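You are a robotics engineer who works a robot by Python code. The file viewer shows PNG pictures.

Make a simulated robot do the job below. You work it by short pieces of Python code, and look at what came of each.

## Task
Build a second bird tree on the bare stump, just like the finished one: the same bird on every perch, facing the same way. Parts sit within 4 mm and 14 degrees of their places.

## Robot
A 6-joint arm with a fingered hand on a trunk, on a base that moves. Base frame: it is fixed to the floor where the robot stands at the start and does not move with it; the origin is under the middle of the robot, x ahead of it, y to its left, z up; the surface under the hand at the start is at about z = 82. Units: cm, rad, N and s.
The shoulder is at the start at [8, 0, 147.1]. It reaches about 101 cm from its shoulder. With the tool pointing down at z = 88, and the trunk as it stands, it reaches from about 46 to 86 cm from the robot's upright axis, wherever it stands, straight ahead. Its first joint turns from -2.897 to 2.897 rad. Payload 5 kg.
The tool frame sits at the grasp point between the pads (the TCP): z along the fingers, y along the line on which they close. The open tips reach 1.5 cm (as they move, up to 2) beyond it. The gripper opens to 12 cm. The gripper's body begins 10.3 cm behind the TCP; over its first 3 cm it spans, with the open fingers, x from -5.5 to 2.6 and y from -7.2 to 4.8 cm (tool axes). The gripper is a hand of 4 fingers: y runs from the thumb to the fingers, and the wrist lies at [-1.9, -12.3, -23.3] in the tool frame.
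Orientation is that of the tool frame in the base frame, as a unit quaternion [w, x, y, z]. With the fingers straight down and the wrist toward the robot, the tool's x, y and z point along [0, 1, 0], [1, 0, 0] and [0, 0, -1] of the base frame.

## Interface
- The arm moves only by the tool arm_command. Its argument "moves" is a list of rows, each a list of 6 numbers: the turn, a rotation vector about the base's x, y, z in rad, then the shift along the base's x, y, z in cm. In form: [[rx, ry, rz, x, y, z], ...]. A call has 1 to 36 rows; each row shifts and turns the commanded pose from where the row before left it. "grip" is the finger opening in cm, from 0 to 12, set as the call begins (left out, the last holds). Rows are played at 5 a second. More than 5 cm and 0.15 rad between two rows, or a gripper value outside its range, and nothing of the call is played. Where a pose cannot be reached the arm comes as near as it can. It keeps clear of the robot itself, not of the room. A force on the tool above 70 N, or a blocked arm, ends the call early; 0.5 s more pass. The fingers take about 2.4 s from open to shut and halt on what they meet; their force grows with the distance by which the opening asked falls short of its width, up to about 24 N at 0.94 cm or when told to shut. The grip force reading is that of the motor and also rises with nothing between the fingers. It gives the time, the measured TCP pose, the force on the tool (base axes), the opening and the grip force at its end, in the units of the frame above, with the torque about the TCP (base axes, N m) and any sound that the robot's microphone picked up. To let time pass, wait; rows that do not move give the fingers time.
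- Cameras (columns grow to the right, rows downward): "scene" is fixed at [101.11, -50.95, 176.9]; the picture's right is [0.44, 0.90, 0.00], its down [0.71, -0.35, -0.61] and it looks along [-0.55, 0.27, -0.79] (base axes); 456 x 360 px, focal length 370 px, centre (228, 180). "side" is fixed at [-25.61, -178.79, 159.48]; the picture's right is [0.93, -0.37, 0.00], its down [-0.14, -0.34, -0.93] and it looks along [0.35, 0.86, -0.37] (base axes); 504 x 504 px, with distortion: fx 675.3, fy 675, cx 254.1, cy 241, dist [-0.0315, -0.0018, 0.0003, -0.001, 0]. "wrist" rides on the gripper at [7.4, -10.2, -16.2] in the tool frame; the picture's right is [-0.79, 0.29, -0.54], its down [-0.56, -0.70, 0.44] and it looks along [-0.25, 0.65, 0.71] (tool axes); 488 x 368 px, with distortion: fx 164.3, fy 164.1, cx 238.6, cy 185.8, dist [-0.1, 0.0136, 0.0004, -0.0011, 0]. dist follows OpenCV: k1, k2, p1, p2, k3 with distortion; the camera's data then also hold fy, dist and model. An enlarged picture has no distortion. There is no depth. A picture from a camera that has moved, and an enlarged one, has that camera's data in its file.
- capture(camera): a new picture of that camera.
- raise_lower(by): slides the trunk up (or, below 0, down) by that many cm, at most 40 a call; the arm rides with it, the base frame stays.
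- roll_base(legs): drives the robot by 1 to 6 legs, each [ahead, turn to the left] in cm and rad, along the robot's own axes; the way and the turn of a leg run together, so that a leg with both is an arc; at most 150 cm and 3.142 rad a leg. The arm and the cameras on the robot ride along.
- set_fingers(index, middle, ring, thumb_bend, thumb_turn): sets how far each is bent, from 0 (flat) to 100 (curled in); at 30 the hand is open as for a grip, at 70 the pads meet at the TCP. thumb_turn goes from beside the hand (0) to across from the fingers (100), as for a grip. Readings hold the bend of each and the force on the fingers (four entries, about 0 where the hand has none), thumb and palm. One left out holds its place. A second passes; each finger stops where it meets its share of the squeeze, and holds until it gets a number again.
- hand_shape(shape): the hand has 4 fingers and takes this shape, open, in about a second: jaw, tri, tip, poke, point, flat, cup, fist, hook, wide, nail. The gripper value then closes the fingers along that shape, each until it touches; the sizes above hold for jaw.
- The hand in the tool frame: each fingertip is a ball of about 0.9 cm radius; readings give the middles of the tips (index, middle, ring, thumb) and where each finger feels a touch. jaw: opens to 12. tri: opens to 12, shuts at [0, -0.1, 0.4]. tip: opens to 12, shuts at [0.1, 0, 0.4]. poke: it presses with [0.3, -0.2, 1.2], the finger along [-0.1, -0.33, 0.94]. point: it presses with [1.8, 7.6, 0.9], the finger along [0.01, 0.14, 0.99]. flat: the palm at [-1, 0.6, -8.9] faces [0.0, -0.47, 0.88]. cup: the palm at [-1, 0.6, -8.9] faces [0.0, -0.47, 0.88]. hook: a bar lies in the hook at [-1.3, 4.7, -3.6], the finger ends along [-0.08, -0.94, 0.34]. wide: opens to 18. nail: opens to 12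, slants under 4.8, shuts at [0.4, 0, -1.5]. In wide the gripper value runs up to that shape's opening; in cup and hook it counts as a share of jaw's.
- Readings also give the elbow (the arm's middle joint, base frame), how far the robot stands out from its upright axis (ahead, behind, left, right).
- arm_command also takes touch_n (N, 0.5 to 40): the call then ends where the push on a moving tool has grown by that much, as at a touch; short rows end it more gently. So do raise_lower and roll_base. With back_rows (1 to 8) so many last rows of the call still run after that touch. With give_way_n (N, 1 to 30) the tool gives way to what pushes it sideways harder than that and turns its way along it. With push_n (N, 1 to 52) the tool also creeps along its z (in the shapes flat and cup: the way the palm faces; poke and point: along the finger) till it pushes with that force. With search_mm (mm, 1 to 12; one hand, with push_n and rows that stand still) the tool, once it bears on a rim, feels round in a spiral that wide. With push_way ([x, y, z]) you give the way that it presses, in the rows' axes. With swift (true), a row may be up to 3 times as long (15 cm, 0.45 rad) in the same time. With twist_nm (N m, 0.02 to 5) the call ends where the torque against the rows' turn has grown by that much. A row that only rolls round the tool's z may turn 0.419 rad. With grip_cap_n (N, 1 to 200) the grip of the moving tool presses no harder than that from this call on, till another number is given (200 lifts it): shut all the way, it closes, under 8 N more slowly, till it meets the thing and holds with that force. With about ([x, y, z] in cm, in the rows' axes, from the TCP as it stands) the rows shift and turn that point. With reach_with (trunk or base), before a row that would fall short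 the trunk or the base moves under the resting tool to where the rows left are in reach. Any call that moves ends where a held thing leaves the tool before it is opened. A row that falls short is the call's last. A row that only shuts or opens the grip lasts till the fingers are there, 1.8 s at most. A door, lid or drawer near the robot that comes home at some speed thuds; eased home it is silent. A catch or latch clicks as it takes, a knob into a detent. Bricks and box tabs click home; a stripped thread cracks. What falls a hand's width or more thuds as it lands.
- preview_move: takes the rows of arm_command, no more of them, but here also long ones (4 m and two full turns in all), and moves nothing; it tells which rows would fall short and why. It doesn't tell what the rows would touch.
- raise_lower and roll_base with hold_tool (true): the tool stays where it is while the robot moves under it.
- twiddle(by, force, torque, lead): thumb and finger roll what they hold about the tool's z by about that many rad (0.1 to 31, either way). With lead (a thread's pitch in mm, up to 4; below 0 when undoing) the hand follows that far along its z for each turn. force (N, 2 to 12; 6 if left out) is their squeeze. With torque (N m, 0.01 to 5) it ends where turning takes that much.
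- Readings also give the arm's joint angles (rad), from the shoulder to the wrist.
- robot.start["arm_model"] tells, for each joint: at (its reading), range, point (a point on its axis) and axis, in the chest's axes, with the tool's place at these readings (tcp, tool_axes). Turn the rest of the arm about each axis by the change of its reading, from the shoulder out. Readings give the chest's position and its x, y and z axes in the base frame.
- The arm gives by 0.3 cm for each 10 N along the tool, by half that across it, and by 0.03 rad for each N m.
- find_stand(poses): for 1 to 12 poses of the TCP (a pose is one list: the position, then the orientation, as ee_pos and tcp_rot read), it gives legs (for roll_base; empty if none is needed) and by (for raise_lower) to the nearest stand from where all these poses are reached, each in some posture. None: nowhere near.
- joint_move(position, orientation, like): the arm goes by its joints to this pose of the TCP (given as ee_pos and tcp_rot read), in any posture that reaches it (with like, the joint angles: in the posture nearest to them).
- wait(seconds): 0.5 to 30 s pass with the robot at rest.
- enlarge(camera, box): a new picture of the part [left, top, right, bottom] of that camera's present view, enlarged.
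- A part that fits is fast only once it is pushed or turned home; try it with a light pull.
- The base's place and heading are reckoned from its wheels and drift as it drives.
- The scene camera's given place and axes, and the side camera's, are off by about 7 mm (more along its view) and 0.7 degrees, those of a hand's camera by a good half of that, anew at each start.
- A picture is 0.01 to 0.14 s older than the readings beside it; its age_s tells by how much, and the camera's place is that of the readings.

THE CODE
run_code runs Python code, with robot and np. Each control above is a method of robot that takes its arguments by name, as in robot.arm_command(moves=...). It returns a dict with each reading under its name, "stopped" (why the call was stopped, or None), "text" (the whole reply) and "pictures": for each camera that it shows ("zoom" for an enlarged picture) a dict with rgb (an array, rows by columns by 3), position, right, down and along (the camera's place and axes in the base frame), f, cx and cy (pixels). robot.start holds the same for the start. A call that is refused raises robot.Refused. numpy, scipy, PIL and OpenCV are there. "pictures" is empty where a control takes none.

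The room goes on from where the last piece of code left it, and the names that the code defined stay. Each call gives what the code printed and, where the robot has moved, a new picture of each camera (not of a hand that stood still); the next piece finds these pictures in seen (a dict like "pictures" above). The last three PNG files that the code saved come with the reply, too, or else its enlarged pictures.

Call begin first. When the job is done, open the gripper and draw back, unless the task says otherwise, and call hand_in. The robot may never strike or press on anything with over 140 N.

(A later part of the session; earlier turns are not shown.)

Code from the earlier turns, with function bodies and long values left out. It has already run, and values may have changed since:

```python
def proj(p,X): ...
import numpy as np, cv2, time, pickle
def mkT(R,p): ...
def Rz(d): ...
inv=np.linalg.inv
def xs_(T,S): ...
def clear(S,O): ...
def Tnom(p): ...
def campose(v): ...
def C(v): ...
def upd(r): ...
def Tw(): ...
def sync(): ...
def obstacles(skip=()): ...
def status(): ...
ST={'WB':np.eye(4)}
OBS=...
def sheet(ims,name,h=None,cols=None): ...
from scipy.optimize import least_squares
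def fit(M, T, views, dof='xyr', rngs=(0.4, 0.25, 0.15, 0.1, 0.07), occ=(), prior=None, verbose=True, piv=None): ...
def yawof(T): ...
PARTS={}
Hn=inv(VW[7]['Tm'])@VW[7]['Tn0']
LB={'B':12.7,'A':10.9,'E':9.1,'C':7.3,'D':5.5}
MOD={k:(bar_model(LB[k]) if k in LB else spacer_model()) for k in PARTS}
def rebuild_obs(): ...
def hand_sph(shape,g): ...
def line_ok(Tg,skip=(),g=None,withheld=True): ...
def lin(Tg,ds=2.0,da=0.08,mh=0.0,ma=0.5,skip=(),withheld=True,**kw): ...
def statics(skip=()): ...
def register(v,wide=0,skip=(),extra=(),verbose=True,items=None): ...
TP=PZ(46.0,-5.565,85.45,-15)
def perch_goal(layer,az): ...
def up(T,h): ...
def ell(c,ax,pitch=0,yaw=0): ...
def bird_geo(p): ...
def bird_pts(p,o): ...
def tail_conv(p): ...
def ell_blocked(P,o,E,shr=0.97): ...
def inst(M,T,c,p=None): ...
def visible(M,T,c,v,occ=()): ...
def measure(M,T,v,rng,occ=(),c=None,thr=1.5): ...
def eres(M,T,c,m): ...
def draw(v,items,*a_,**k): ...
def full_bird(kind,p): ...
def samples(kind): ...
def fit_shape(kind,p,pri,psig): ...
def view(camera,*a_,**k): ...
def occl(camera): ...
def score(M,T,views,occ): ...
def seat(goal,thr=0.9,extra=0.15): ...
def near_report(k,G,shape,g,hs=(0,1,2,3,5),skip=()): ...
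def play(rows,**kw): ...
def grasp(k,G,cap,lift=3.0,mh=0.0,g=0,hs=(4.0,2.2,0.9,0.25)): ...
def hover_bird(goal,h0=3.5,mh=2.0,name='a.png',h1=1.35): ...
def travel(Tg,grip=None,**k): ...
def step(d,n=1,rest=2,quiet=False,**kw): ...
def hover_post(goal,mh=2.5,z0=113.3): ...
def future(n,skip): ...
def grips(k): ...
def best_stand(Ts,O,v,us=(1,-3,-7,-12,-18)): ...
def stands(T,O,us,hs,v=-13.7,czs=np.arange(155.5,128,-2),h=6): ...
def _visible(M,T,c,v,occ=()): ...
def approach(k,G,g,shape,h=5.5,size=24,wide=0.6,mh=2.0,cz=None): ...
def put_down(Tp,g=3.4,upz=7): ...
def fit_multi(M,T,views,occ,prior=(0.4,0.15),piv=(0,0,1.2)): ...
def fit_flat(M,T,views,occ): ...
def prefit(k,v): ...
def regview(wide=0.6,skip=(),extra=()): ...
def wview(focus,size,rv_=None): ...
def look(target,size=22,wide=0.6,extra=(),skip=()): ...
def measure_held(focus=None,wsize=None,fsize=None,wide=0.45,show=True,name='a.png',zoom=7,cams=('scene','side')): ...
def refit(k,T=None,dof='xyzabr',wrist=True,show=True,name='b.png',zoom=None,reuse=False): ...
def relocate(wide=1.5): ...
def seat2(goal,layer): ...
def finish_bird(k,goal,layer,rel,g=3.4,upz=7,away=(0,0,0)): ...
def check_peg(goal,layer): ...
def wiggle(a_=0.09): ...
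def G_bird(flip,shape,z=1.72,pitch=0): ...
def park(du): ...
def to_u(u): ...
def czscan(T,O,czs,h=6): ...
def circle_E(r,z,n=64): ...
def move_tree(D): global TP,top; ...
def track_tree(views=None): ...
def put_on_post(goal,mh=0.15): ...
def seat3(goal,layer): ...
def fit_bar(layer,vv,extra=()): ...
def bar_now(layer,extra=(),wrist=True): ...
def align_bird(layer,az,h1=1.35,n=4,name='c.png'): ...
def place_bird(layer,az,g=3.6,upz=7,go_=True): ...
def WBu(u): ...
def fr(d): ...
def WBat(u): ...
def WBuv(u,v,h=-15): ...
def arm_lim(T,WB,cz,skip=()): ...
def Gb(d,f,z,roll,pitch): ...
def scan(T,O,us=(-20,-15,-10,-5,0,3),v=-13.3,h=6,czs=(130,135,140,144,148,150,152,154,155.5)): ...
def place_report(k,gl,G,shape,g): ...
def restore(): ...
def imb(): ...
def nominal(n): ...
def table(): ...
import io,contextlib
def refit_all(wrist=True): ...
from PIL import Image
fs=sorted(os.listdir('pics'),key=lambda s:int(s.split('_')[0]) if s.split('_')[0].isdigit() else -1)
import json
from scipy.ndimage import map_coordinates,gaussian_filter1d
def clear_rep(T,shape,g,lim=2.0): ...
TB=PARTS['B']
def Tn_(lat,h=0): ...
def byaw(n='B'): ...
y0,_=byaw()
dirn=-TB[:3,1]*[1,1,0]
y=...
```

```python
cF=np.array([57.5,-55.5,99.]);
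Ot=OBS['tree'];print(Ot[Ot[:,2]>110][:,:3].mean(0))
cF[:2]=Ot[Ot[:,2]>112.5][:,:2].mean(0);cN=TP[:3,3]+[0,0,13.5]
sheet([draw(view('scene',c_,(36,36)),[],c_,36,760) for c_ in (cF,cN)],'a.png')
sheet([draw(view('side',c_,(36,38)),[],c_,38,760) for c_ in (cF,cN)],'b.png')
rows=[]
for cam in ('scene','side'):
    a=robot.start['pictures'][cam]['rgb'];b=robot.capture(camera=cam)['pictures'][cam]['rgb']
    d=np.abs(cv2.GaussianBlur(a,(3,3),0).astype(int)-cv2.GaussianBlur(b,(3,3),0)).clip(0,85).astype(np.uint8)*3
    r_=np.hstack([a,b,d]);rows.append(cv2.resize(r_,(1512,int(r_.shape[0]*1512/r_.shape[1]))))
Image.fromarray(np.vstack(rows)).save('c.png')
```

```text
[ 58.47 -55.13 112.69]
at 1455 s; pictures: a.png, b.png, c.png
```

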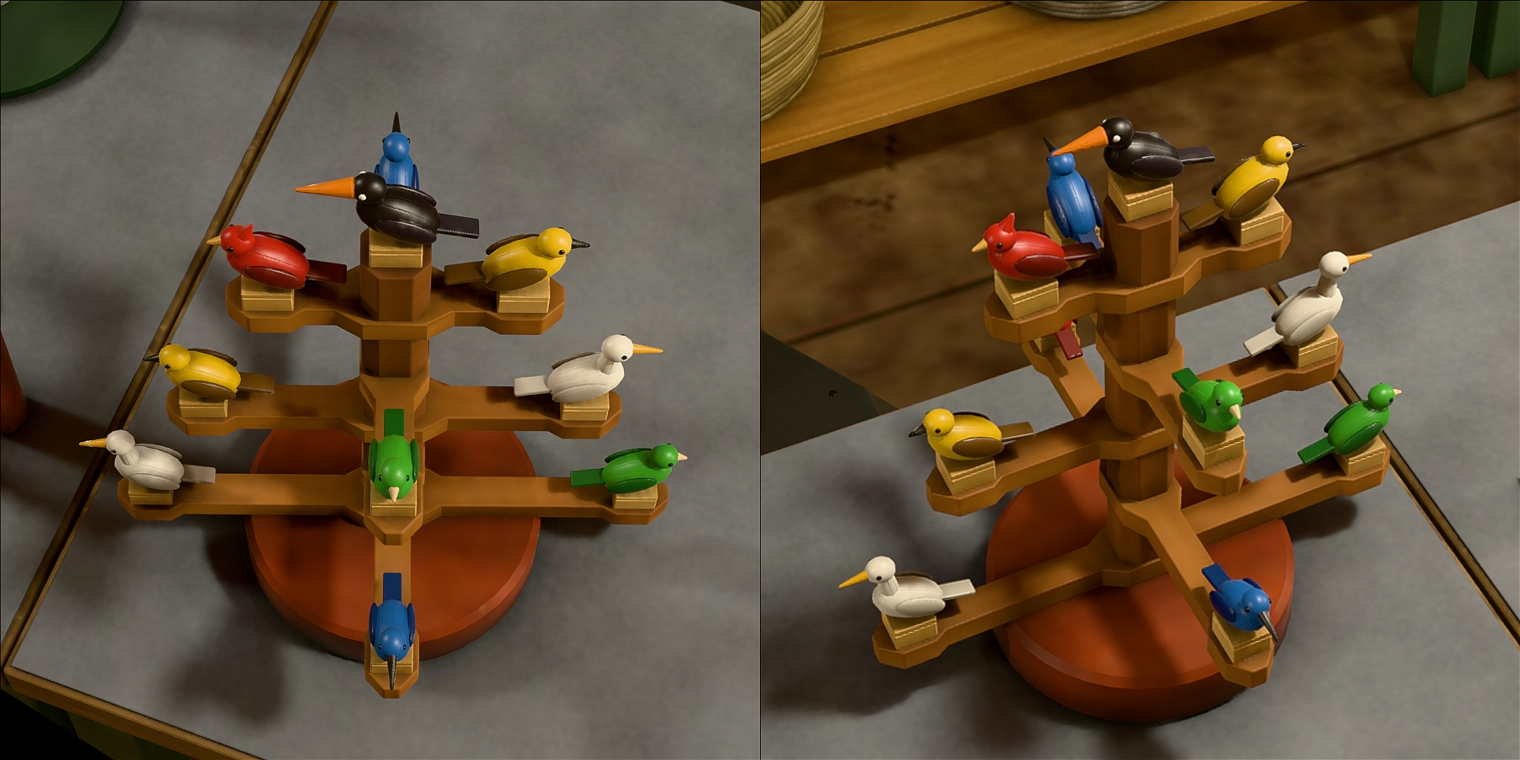

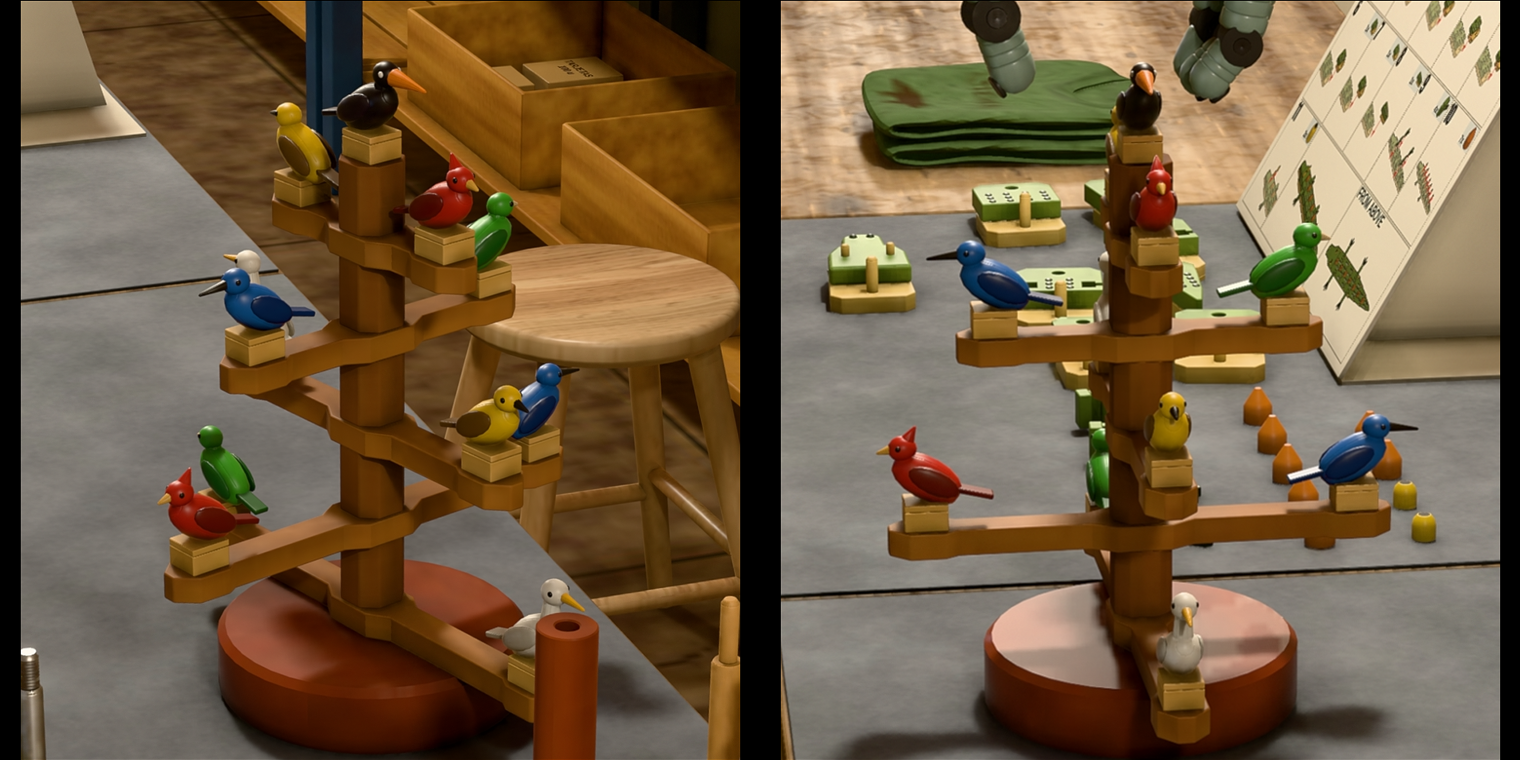

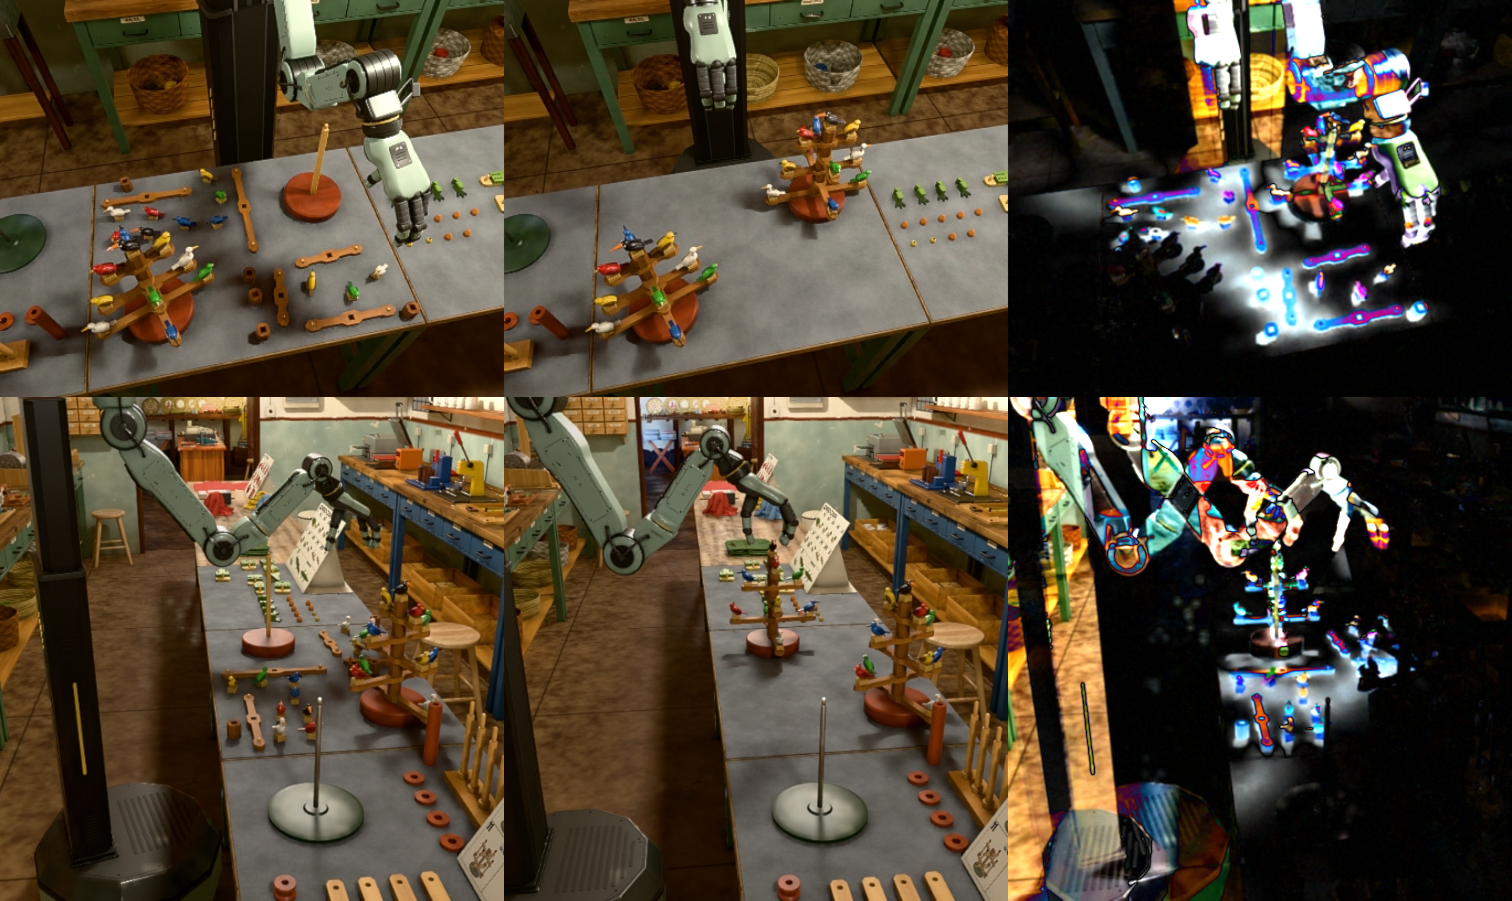

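```python
groups={}
for f in fs:
    if not f.endswith('_zoom.json'): continue
    idx=int(f.split('_')[0])
    if not 3420<idx<5900: continue
    j=json.load(open('pics/'+f));p=tuple(j['position'])
    if p[2]>150: continue
    groups.setdefault(p+tuple(j['along']),[]).append((idx,f,j))
print(len(groups))
WB0=ST['WB'].copy()
def mkv(f,j,WB):
    b={k_:np.array(j[k_]) for k_ in('position','right','down','along')}
    return {'cam':'wrist','Tn':Tnom(b),'WB':WB,'Rv':np.eye(3),'f':j['f'],'cx':j['cx']-0.5,'cy':j['cy']-0.5,'hand':np.array([[0,0,0,0.01]]),'Tm':ST['Tm'],'file':f}
def stitch(g,WB,target,size,f0):
    vs_=[mkv(f,j,WB) for i,f,j in g];v=dict(vs_[0]);T=campose(v)
    z=target-T[:3,3];dist=np.linalg.norm(z);z/=dist;x=np.cross(z,[0,0,1.]);x/=np.linalg.norm(x);y=np.cross(z,x)
    v['Rv']=T[:3,:3].T@np.array([x,y,z]).T;w=h=int(size*f0/dist);v.update(f=f0,cx=(w-1)/2,cy=(h-1)/2)
    uu,vv_=np.meshgrid(np.arange(w),np.arange(h));D=np.stack([(uu-v['cx'])/f0,(vv_-v['cy'])/f0,np.ones_like(uu,float)],-1)@v['Rv'].T;D[...,2]=np.maximum(D[...,2],0.15)
    acc=np.zeros((h,w,3));ws=np.zeros((h,w))
    for s_ in vs_:
        U=(s_['cx']+s_['f']*D[...,0]/D[...,2]).astype(np.float32);V=(s_['cy']+s_['f']*D[...,1]/D[...,2]).astype(np.float32)
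        sc=np.clip(np.minimum(np.minimum(U,487-U),np.minimum(V,367-V)),0,40)*(s_['f']/1000)**8
        if sc.max()==0: continue
        im=np.array(Image.open('pics/'+s_['file'].replace('.json','.png')).convert('RGB'));acc+=cv2.remap(im,U,V,cv2.INTER_CUBIC)*sc[...,None];ws+=sc
    v['rgb']=(acc/np.maximum(ws,1e-9)[...,None]).clip(0,255).astype(np.uint8);return v,dist
tiles=[];GV=[]
for key,g in groups.items():
    v,dist=stitch(g,WB0,TP[:3,3]+[0,0,22.5],8,700.)
    if dist<34:
        im=cv2.resize(v['rgb'],(180,180));cv2.putText(im,'%d %d'%(g[0][0],dist),(2,14),0,0.5,(255,255,255),1);tiles.append(im);GV.append(g)
while len(tiles)%9: tiles.append(np.zeros((180,180,3),np.uint8))
Image.fromarray(np.vstack([np.hstack(tiles[i:i+9]) for i in range(0,len(tiles),9)])).save('a.png')
```

```text
73
at 1455 s; pictures: a.png
```

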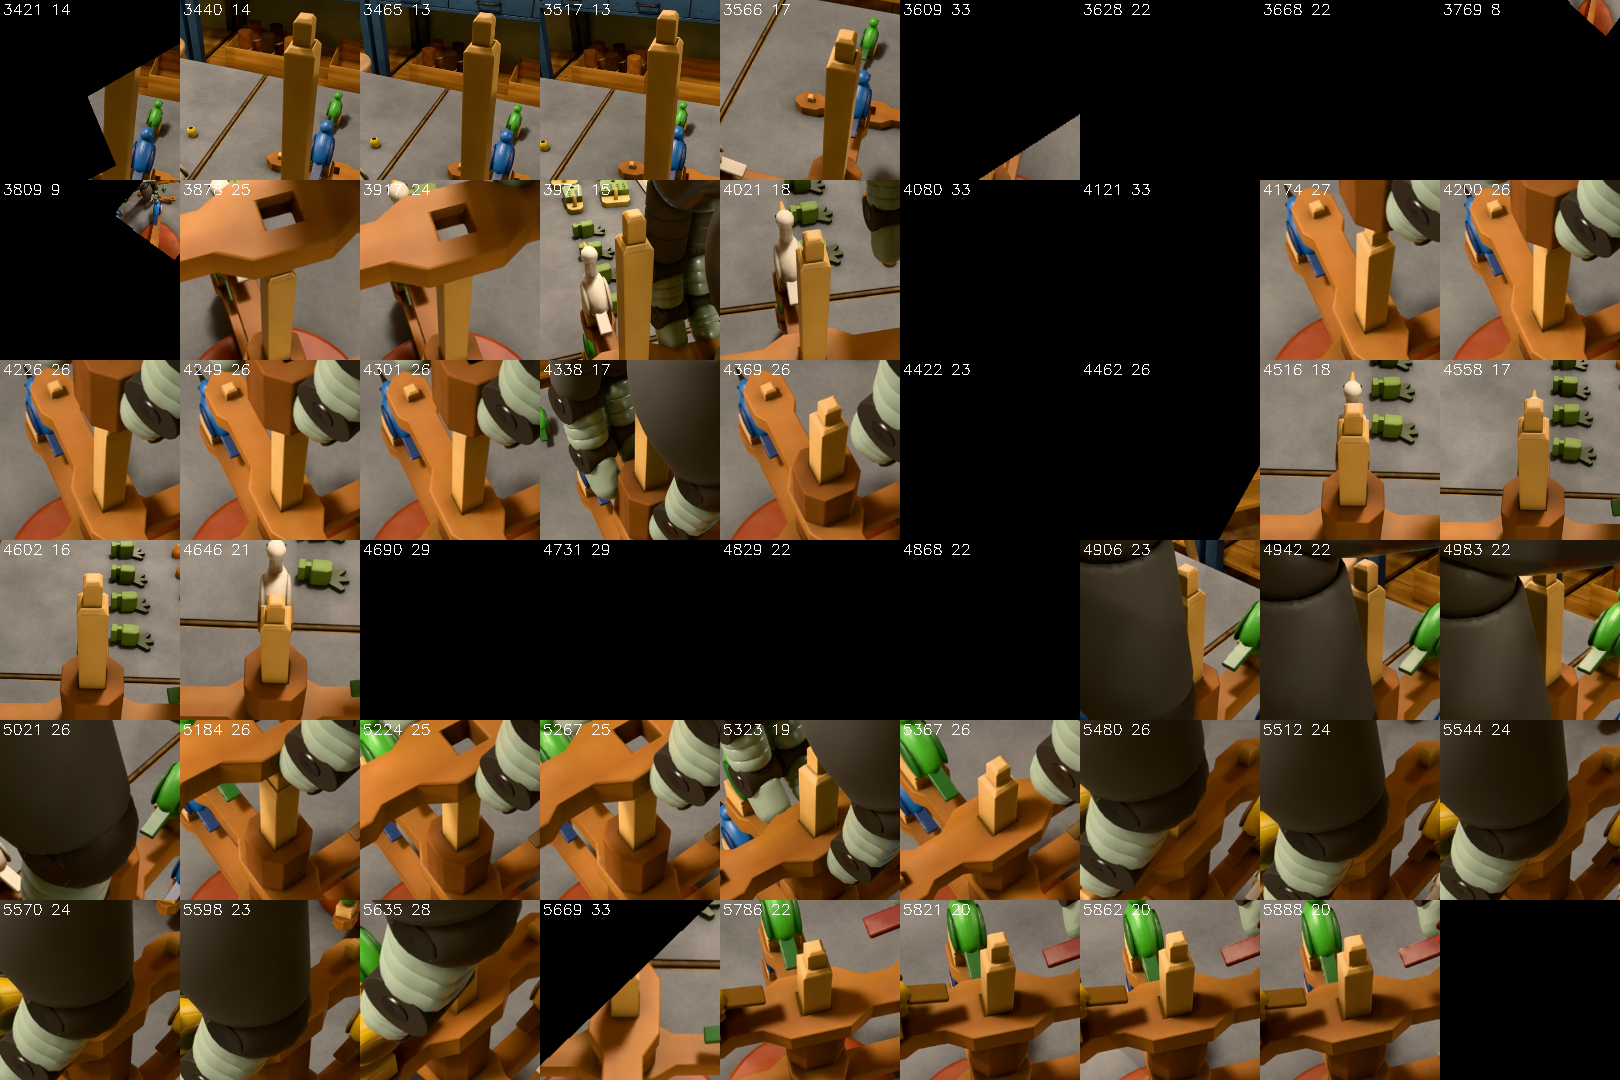

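```python
now_={n:PARTS[n].copy() for n in PARTS}
def rotz_about(T,a): R=Rz(a);c=TP[:3,3];return mkT(R,c-R@c)@T
keep=['B','A','E','s1','sC','sN','green1','white1','blue1','red1','white2']
for n in keep: PARTS[n]=rotz_about(now_[n],0.75 if n in('B','green1','white1') else 0.6)
skip=tuple(n for n in PARTS if n not in keep)
prof=[];info=[]
try:
  for g in GV:
    i0=g[0][0]
    if i0 not in (3440,3465,3517,3566,3971,4021,4174,4200,4226,4369,5224,5367,5786,5821,5862): continue
    v,dist=stitch(g,WB0,TP[:3,3]+[0,0,10],50,660.)
    H=hand_sph('jaw',2.0);v['hand']=xs_(campose(v)@inv(Hn),H[H[:,2]>-12.5]*[1,1,1,1.08])
    buf=io.StringIO()
    with contextlib.redirect_stdout(buf): register(v,wide=1.5,skip=skip)
    v2,_=stitch(g,v['WB'],TP[:3,3]+[0,0,22.5],8,990.);c=C(v2);img=v2['rgb'].astype(float)
    ctr=TP[:3,3];d=c['position']-ctr;az=np.arctan2(d[1],d[0]);t=np.array([-np.sin(az),np.cos(az),0])
    ss=np.arange(-1.3,1.3,0.005);zs=np.arange(22.3,23.6,0.03)
    P=ctr+ss[None,:,None]*t+zs[:,None,None]*np.array([0,0,1.]);uv=proj(c,P.reshape(-1,3))
    S=np.stack([map_coordinates(img[...,ch],[uv[:,1],uv[:,0]],order=3,mode='nearest') for ch in range(3)],-1).reshape(len(zs),len(ss),3)
    prof.append(S);info.append((i0,np.degrees(az),np.linalg.norm(d[:2]),c['position'].copy()));print(i0,round(np.degrees(az),2),round(np.linalg.norm(d[:2]),1),buf.getvalue().strip()[:90])
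finally:
    PARTS.update(now_);rebuild_obs();ST['WB']=WB0
ims=[]
for S,(i0,az,dd,cp) in zip(prof,info):
    im=np.ascontiguousarray(cv2.resize(S.clip(0,255).astype(np.uint8),(1040,60)));t=np.array([-np.sin(np.radians(az)),np.cos(np.radians(az))]);e=np.array([np.cos(np.radians(az)),np.sin(np.radians(az))])
    for a in (45,135,225,315):
        q=0.8485*np.array([np.cos(np.radians(a-14.3)),np.sin(np.radians(a-14.3))])
        if q@e<-0.62: continue
        s=(q@t)*dd/(dd-q@e);x=int(round((s+1.3)/0.0025));cv2.line(im,(x,0),(x,14),(0,255,255),1)
    cv2.putText(im,str(i0),(2,40),0,0.5,(255,255,255),1);ims.append(im)
Image.fromarray(np.vstack(ims)).save('a.png')
```

```text
3440 178.98 11.3 reg [ 0.34  1.09 -0.11] [0.08 0.05 1.27] 1538/2319 tcp shift [ 0.8   1.12 -0.14]
3465 179.43 11.2 reg [ 0.3   1.09 -0.09] [ 0.   -0.16  1.3 ] 1574/2331 tcp shift [ 0.75  1.12 -0.09]
3517 174.47 10.8 reg [ 0.51  1.16 -0.06] [0.06 0.12 1.29] 1469/2193 tcp shift [ 1.    1.17 -0.08]
3566 174.28 11.0 reg [ 0.31  1.14 -0.1 ] [ 0.1  -0.02  1.2 ] 1617/2215 tcp shift [ 0.75  1.16 -0.14]
3971 -121.94 11.0 reg [0.58 0.84 0.02] [0.   0.14 0.94] 1209/1873 tcp shift [0.78 0.78 0.03]
4021 -114.22 10.6 reg [0.5  0.92 0.08] [0.07 0.06 0.96] 1149/1775 tcp shift [0.68 0.83 0.08]
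4174 137.86 13.0 reg [0.35 0.8  0.  ] [0.17 0.01 0.81] 1285/2401 tcp shift [ 0.76  0.83 -0.08]
4200 137.86 12.4 reg [ 0.27  0.8  -0.05] [0.07 0.05 0.71] 1273/2385 tcp shift [ 0.62  0.8  -0.08]
4226 137.86 12.5 reg [ 0.24  0.83 -0.02] [ 0.05 -0.09  0.68] 1275/2387 tcp shift [ 0.6   0.83 -0.04]
4369 137.23 12.5 reg [0.18 0.67 0.  ] [-0.02 -0.08  0.61] 1288/2404 tcp shift [0.51 0.66 0.01]
5224 129.41 13.1 reg [0.2  0.37 0.07] [-0.    0.01  0.45] 1395/2524 tcp shift [0.44 0.36 0.07]
5367 129.52 13.1 reg [ 0.06  0.28 -0.01] [ 0.09 -0.08  0.33] 1364/2487 tcp shift [ 0.26  0.29 -0.06]
5786 150.96 10.7 reg [ 0.09  0.11 -0.05] [0.06 0.05 0.15] 1210/2288 tcp shift [ 0.16  0.11 -0.08]
5821 151.59 11.6 reg [0.1  0.24 0.06] [0.21 0.09 0.15] 1266/2361 tcp shift [ 0.16  0.25 -0.04]
5862 150.62 12.0 reg [0.07 0.2  0.06] [ 0.1  -0.07  0.11] 1285/2388 tcp shift [0.13 0.21 0.01]
at 1455 s; pictures: a.png
```

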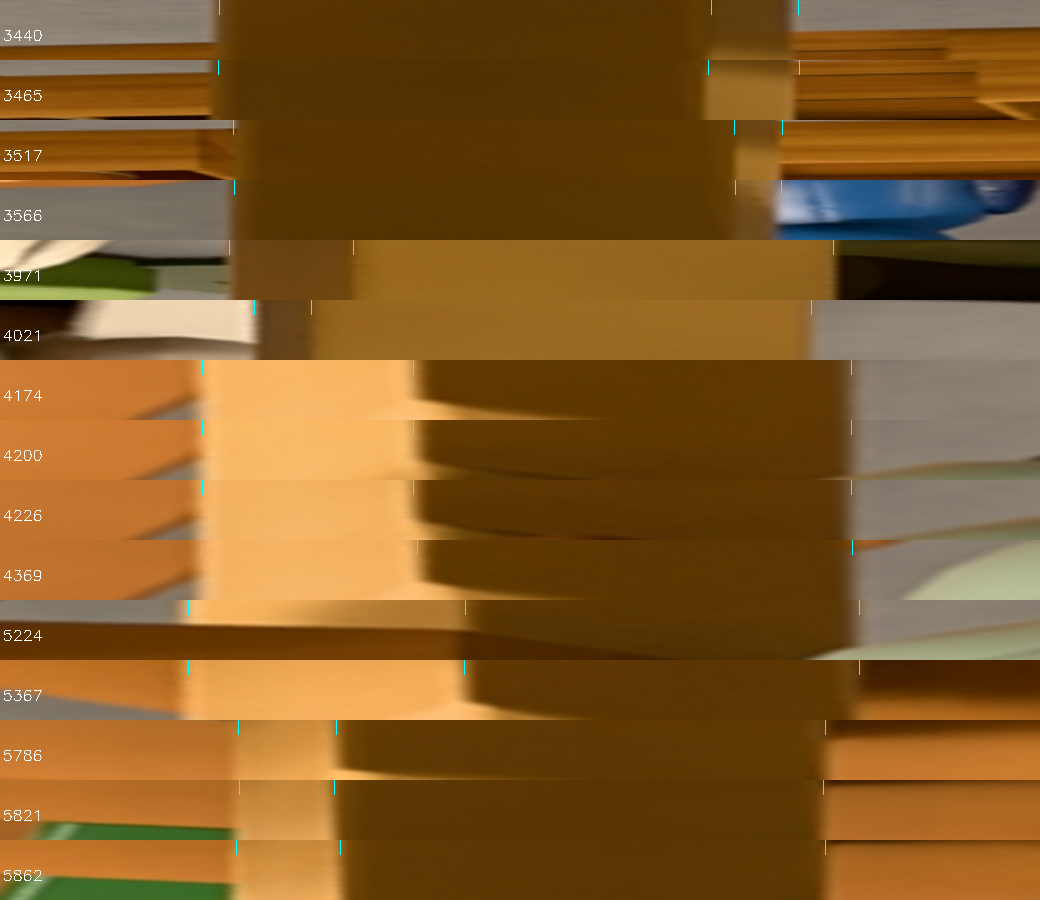

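```python
ss=np.arange(-1.3,1.3,0.005)
def pred(yaw,az,dd):
    t=np.array([-np.sin(np.radians(az)),np.cos(np.radians(az))]);e=np.array([np.cos(np.radians(az)),np.sin(np.radians(az))]);o=[]
    Q=np.array([0.8485*np.array([np.cos(np.radians(a+yaw)),np.sin(np.radians(a+yaw))]) for a in (45,135,225,315)]);Q=Q[np.argsort(Q@e)[1:]]
    return np.sort((Q@t)*dd/(dd-Q@e))
for S,(i0,az,dd,cp) in zip(prof,info):
    L=(S.clip(0,255)/255)**2.2;p0=pred(-14.3,az,dd);E=[]
    for s0 in p0:
        w=np.abs(ss-s0)<0.055;ests=[];wts=[]
        for row in L:
            a=row[w][:3].mean(0);b=row[w][-3:].mean(0);dv=b-a
            fr_=((row[w]-a)@dv)/(dv@dv+1e-9);ests.append(ss[w][-1]+0.0025-fr_.sum()*0.005);wts.append(np.linalg.norm(dv))
        ests=np.array(ests);wts=np.array(wts);E.append(np.median(ests[wts>=np.median(wts)]))
    E=np.array(E);s=least_squares(lambda x:pred(x[0],az,dd)+x[1]+x[2]*np.array([-1,0,1])-E,[-14.3,0,0]).x
    print(i0,(E-p0).round(3),'yaw %.2f shift %.3f bloom %.3f'%tuple(s))
```

```text
3440 [-0.01 -0.01 -0.02] yaw -13.71 shift -0.015 bloom 0.001
3465 [-0.02 -0.01 -0.01] yaw -13.89 shift -0.015 bloom 0.004
3517 [ 0.01  0.   -0.01] yaw -14.23 shift -0.000 bloom -0.006
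3566 [-0.01  0.01 -0.02] yaw -12.83 shift -0.013 bloom 0.008
3971 [0.   0.01 0.  ] yaw -13.84 shift 0.001 bloom -0.003
4021 [-0.01  0.01  0.  ] yaw -13.68 shift -0.001 bloom -0.001
4174 [-0.01  0.    0.  ] yaw -14.17 shift -0.001 bloom 0.005
4200 [-0.01  0.01  0.01] yaw -13.96 shift 0.000 bloom 0.005
4226 [-0.01 -0.   -0.  ] yaw -14.02 shift -0.006 bloom 0.005
4369 [-0.01  0.    0.01] yaw -14.04 shift -0.000 bloom 0.004
5224 [-0.01 -0.   -0.  ] yaw -14.08 shift -0.007 bloom 0.003
5367 [-0.02 -0.   -0.01] yaw -13.78 shift -0.012 bloom 0.004
5786 [-0.01  0.    0.  ] yaw -13.84 shift -0.006 bloom 0.004
5821 [-0.02 -0.   -0.  ] yaw -13.70 shift -0.010 bloom 0.004
5862 [-0.01  0.    0.  ] yaw -13.88 shift -0.004 bloom 0.003
at 1455 s; pictures: none, as the robot has not moved
```

```python
r=upd(robot.arm_command(moves=[[0,0,0,-1.0,0,0]]*4+[[0]*6]*4,grip=12));sync()
r=upd(robot.wait(seconds=5));status()
print('hand clearance',clear(xs_(Tw(),hand_sph('jaw',12)),obstacles()))
for n in LB: print(n,np.round(byaw(n)[0],2))
sheet([draw(view(c,cN,(36,38)),[],cN,38,640) for c in ('scene','side')],'a.png')
```

```text
t 1461.6 p [ 31.71 -27.06 121.1 ] cmd [ 31.69 -27.05 121.1 ] F [-0.1, -0.2, -0.7] open 11.88 gf 0.1 ff [0.1, 0.0, 0.0, 0.0, 0.0, 0.0] q [ 0.18  0.29  0.    2.3   0.12 -1.95 -0.1 ] chestz 155.4
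hand clearance 17.523991825425753
B 0.36
A 0.15
E 0.32
C 0.79
D -1.29
at 1462 s; pictures: scene, wrist, side, a.png
```

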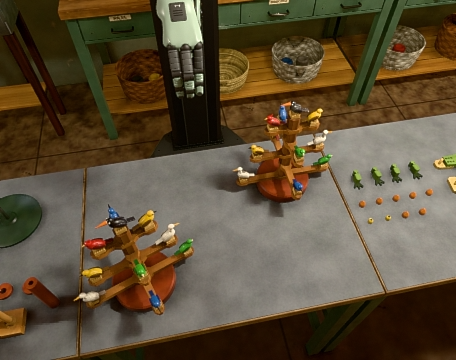

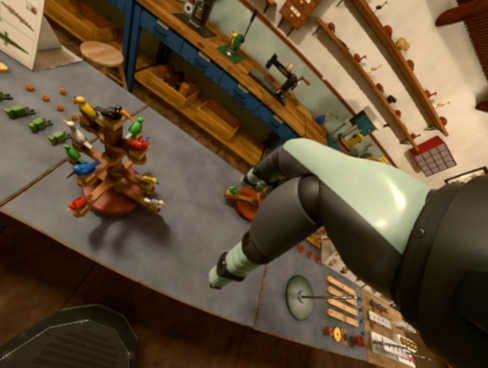

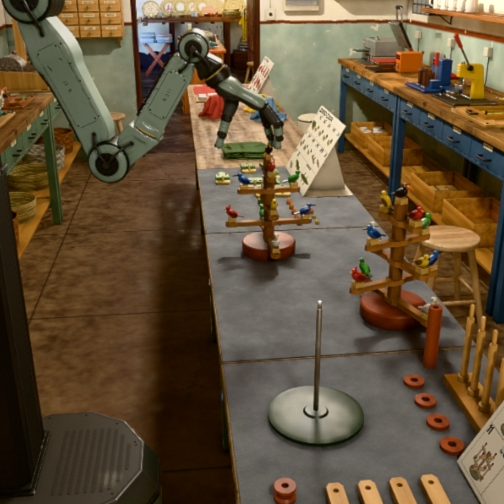

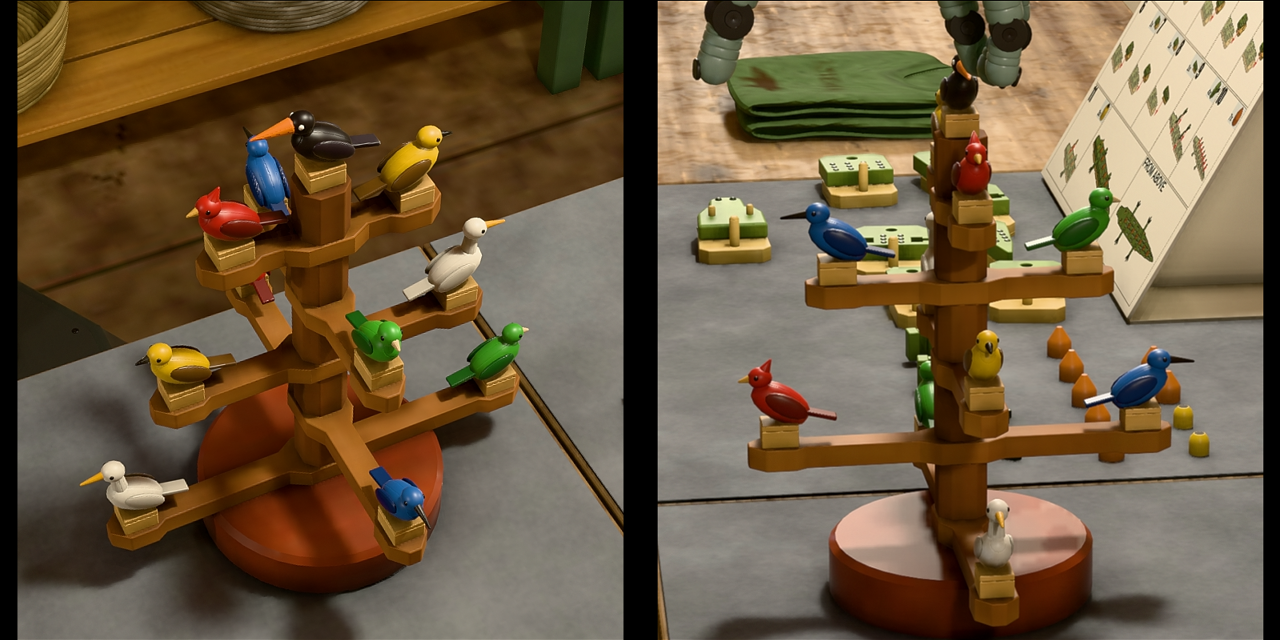

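Request:
hand_in()

```text
Handed in.
```

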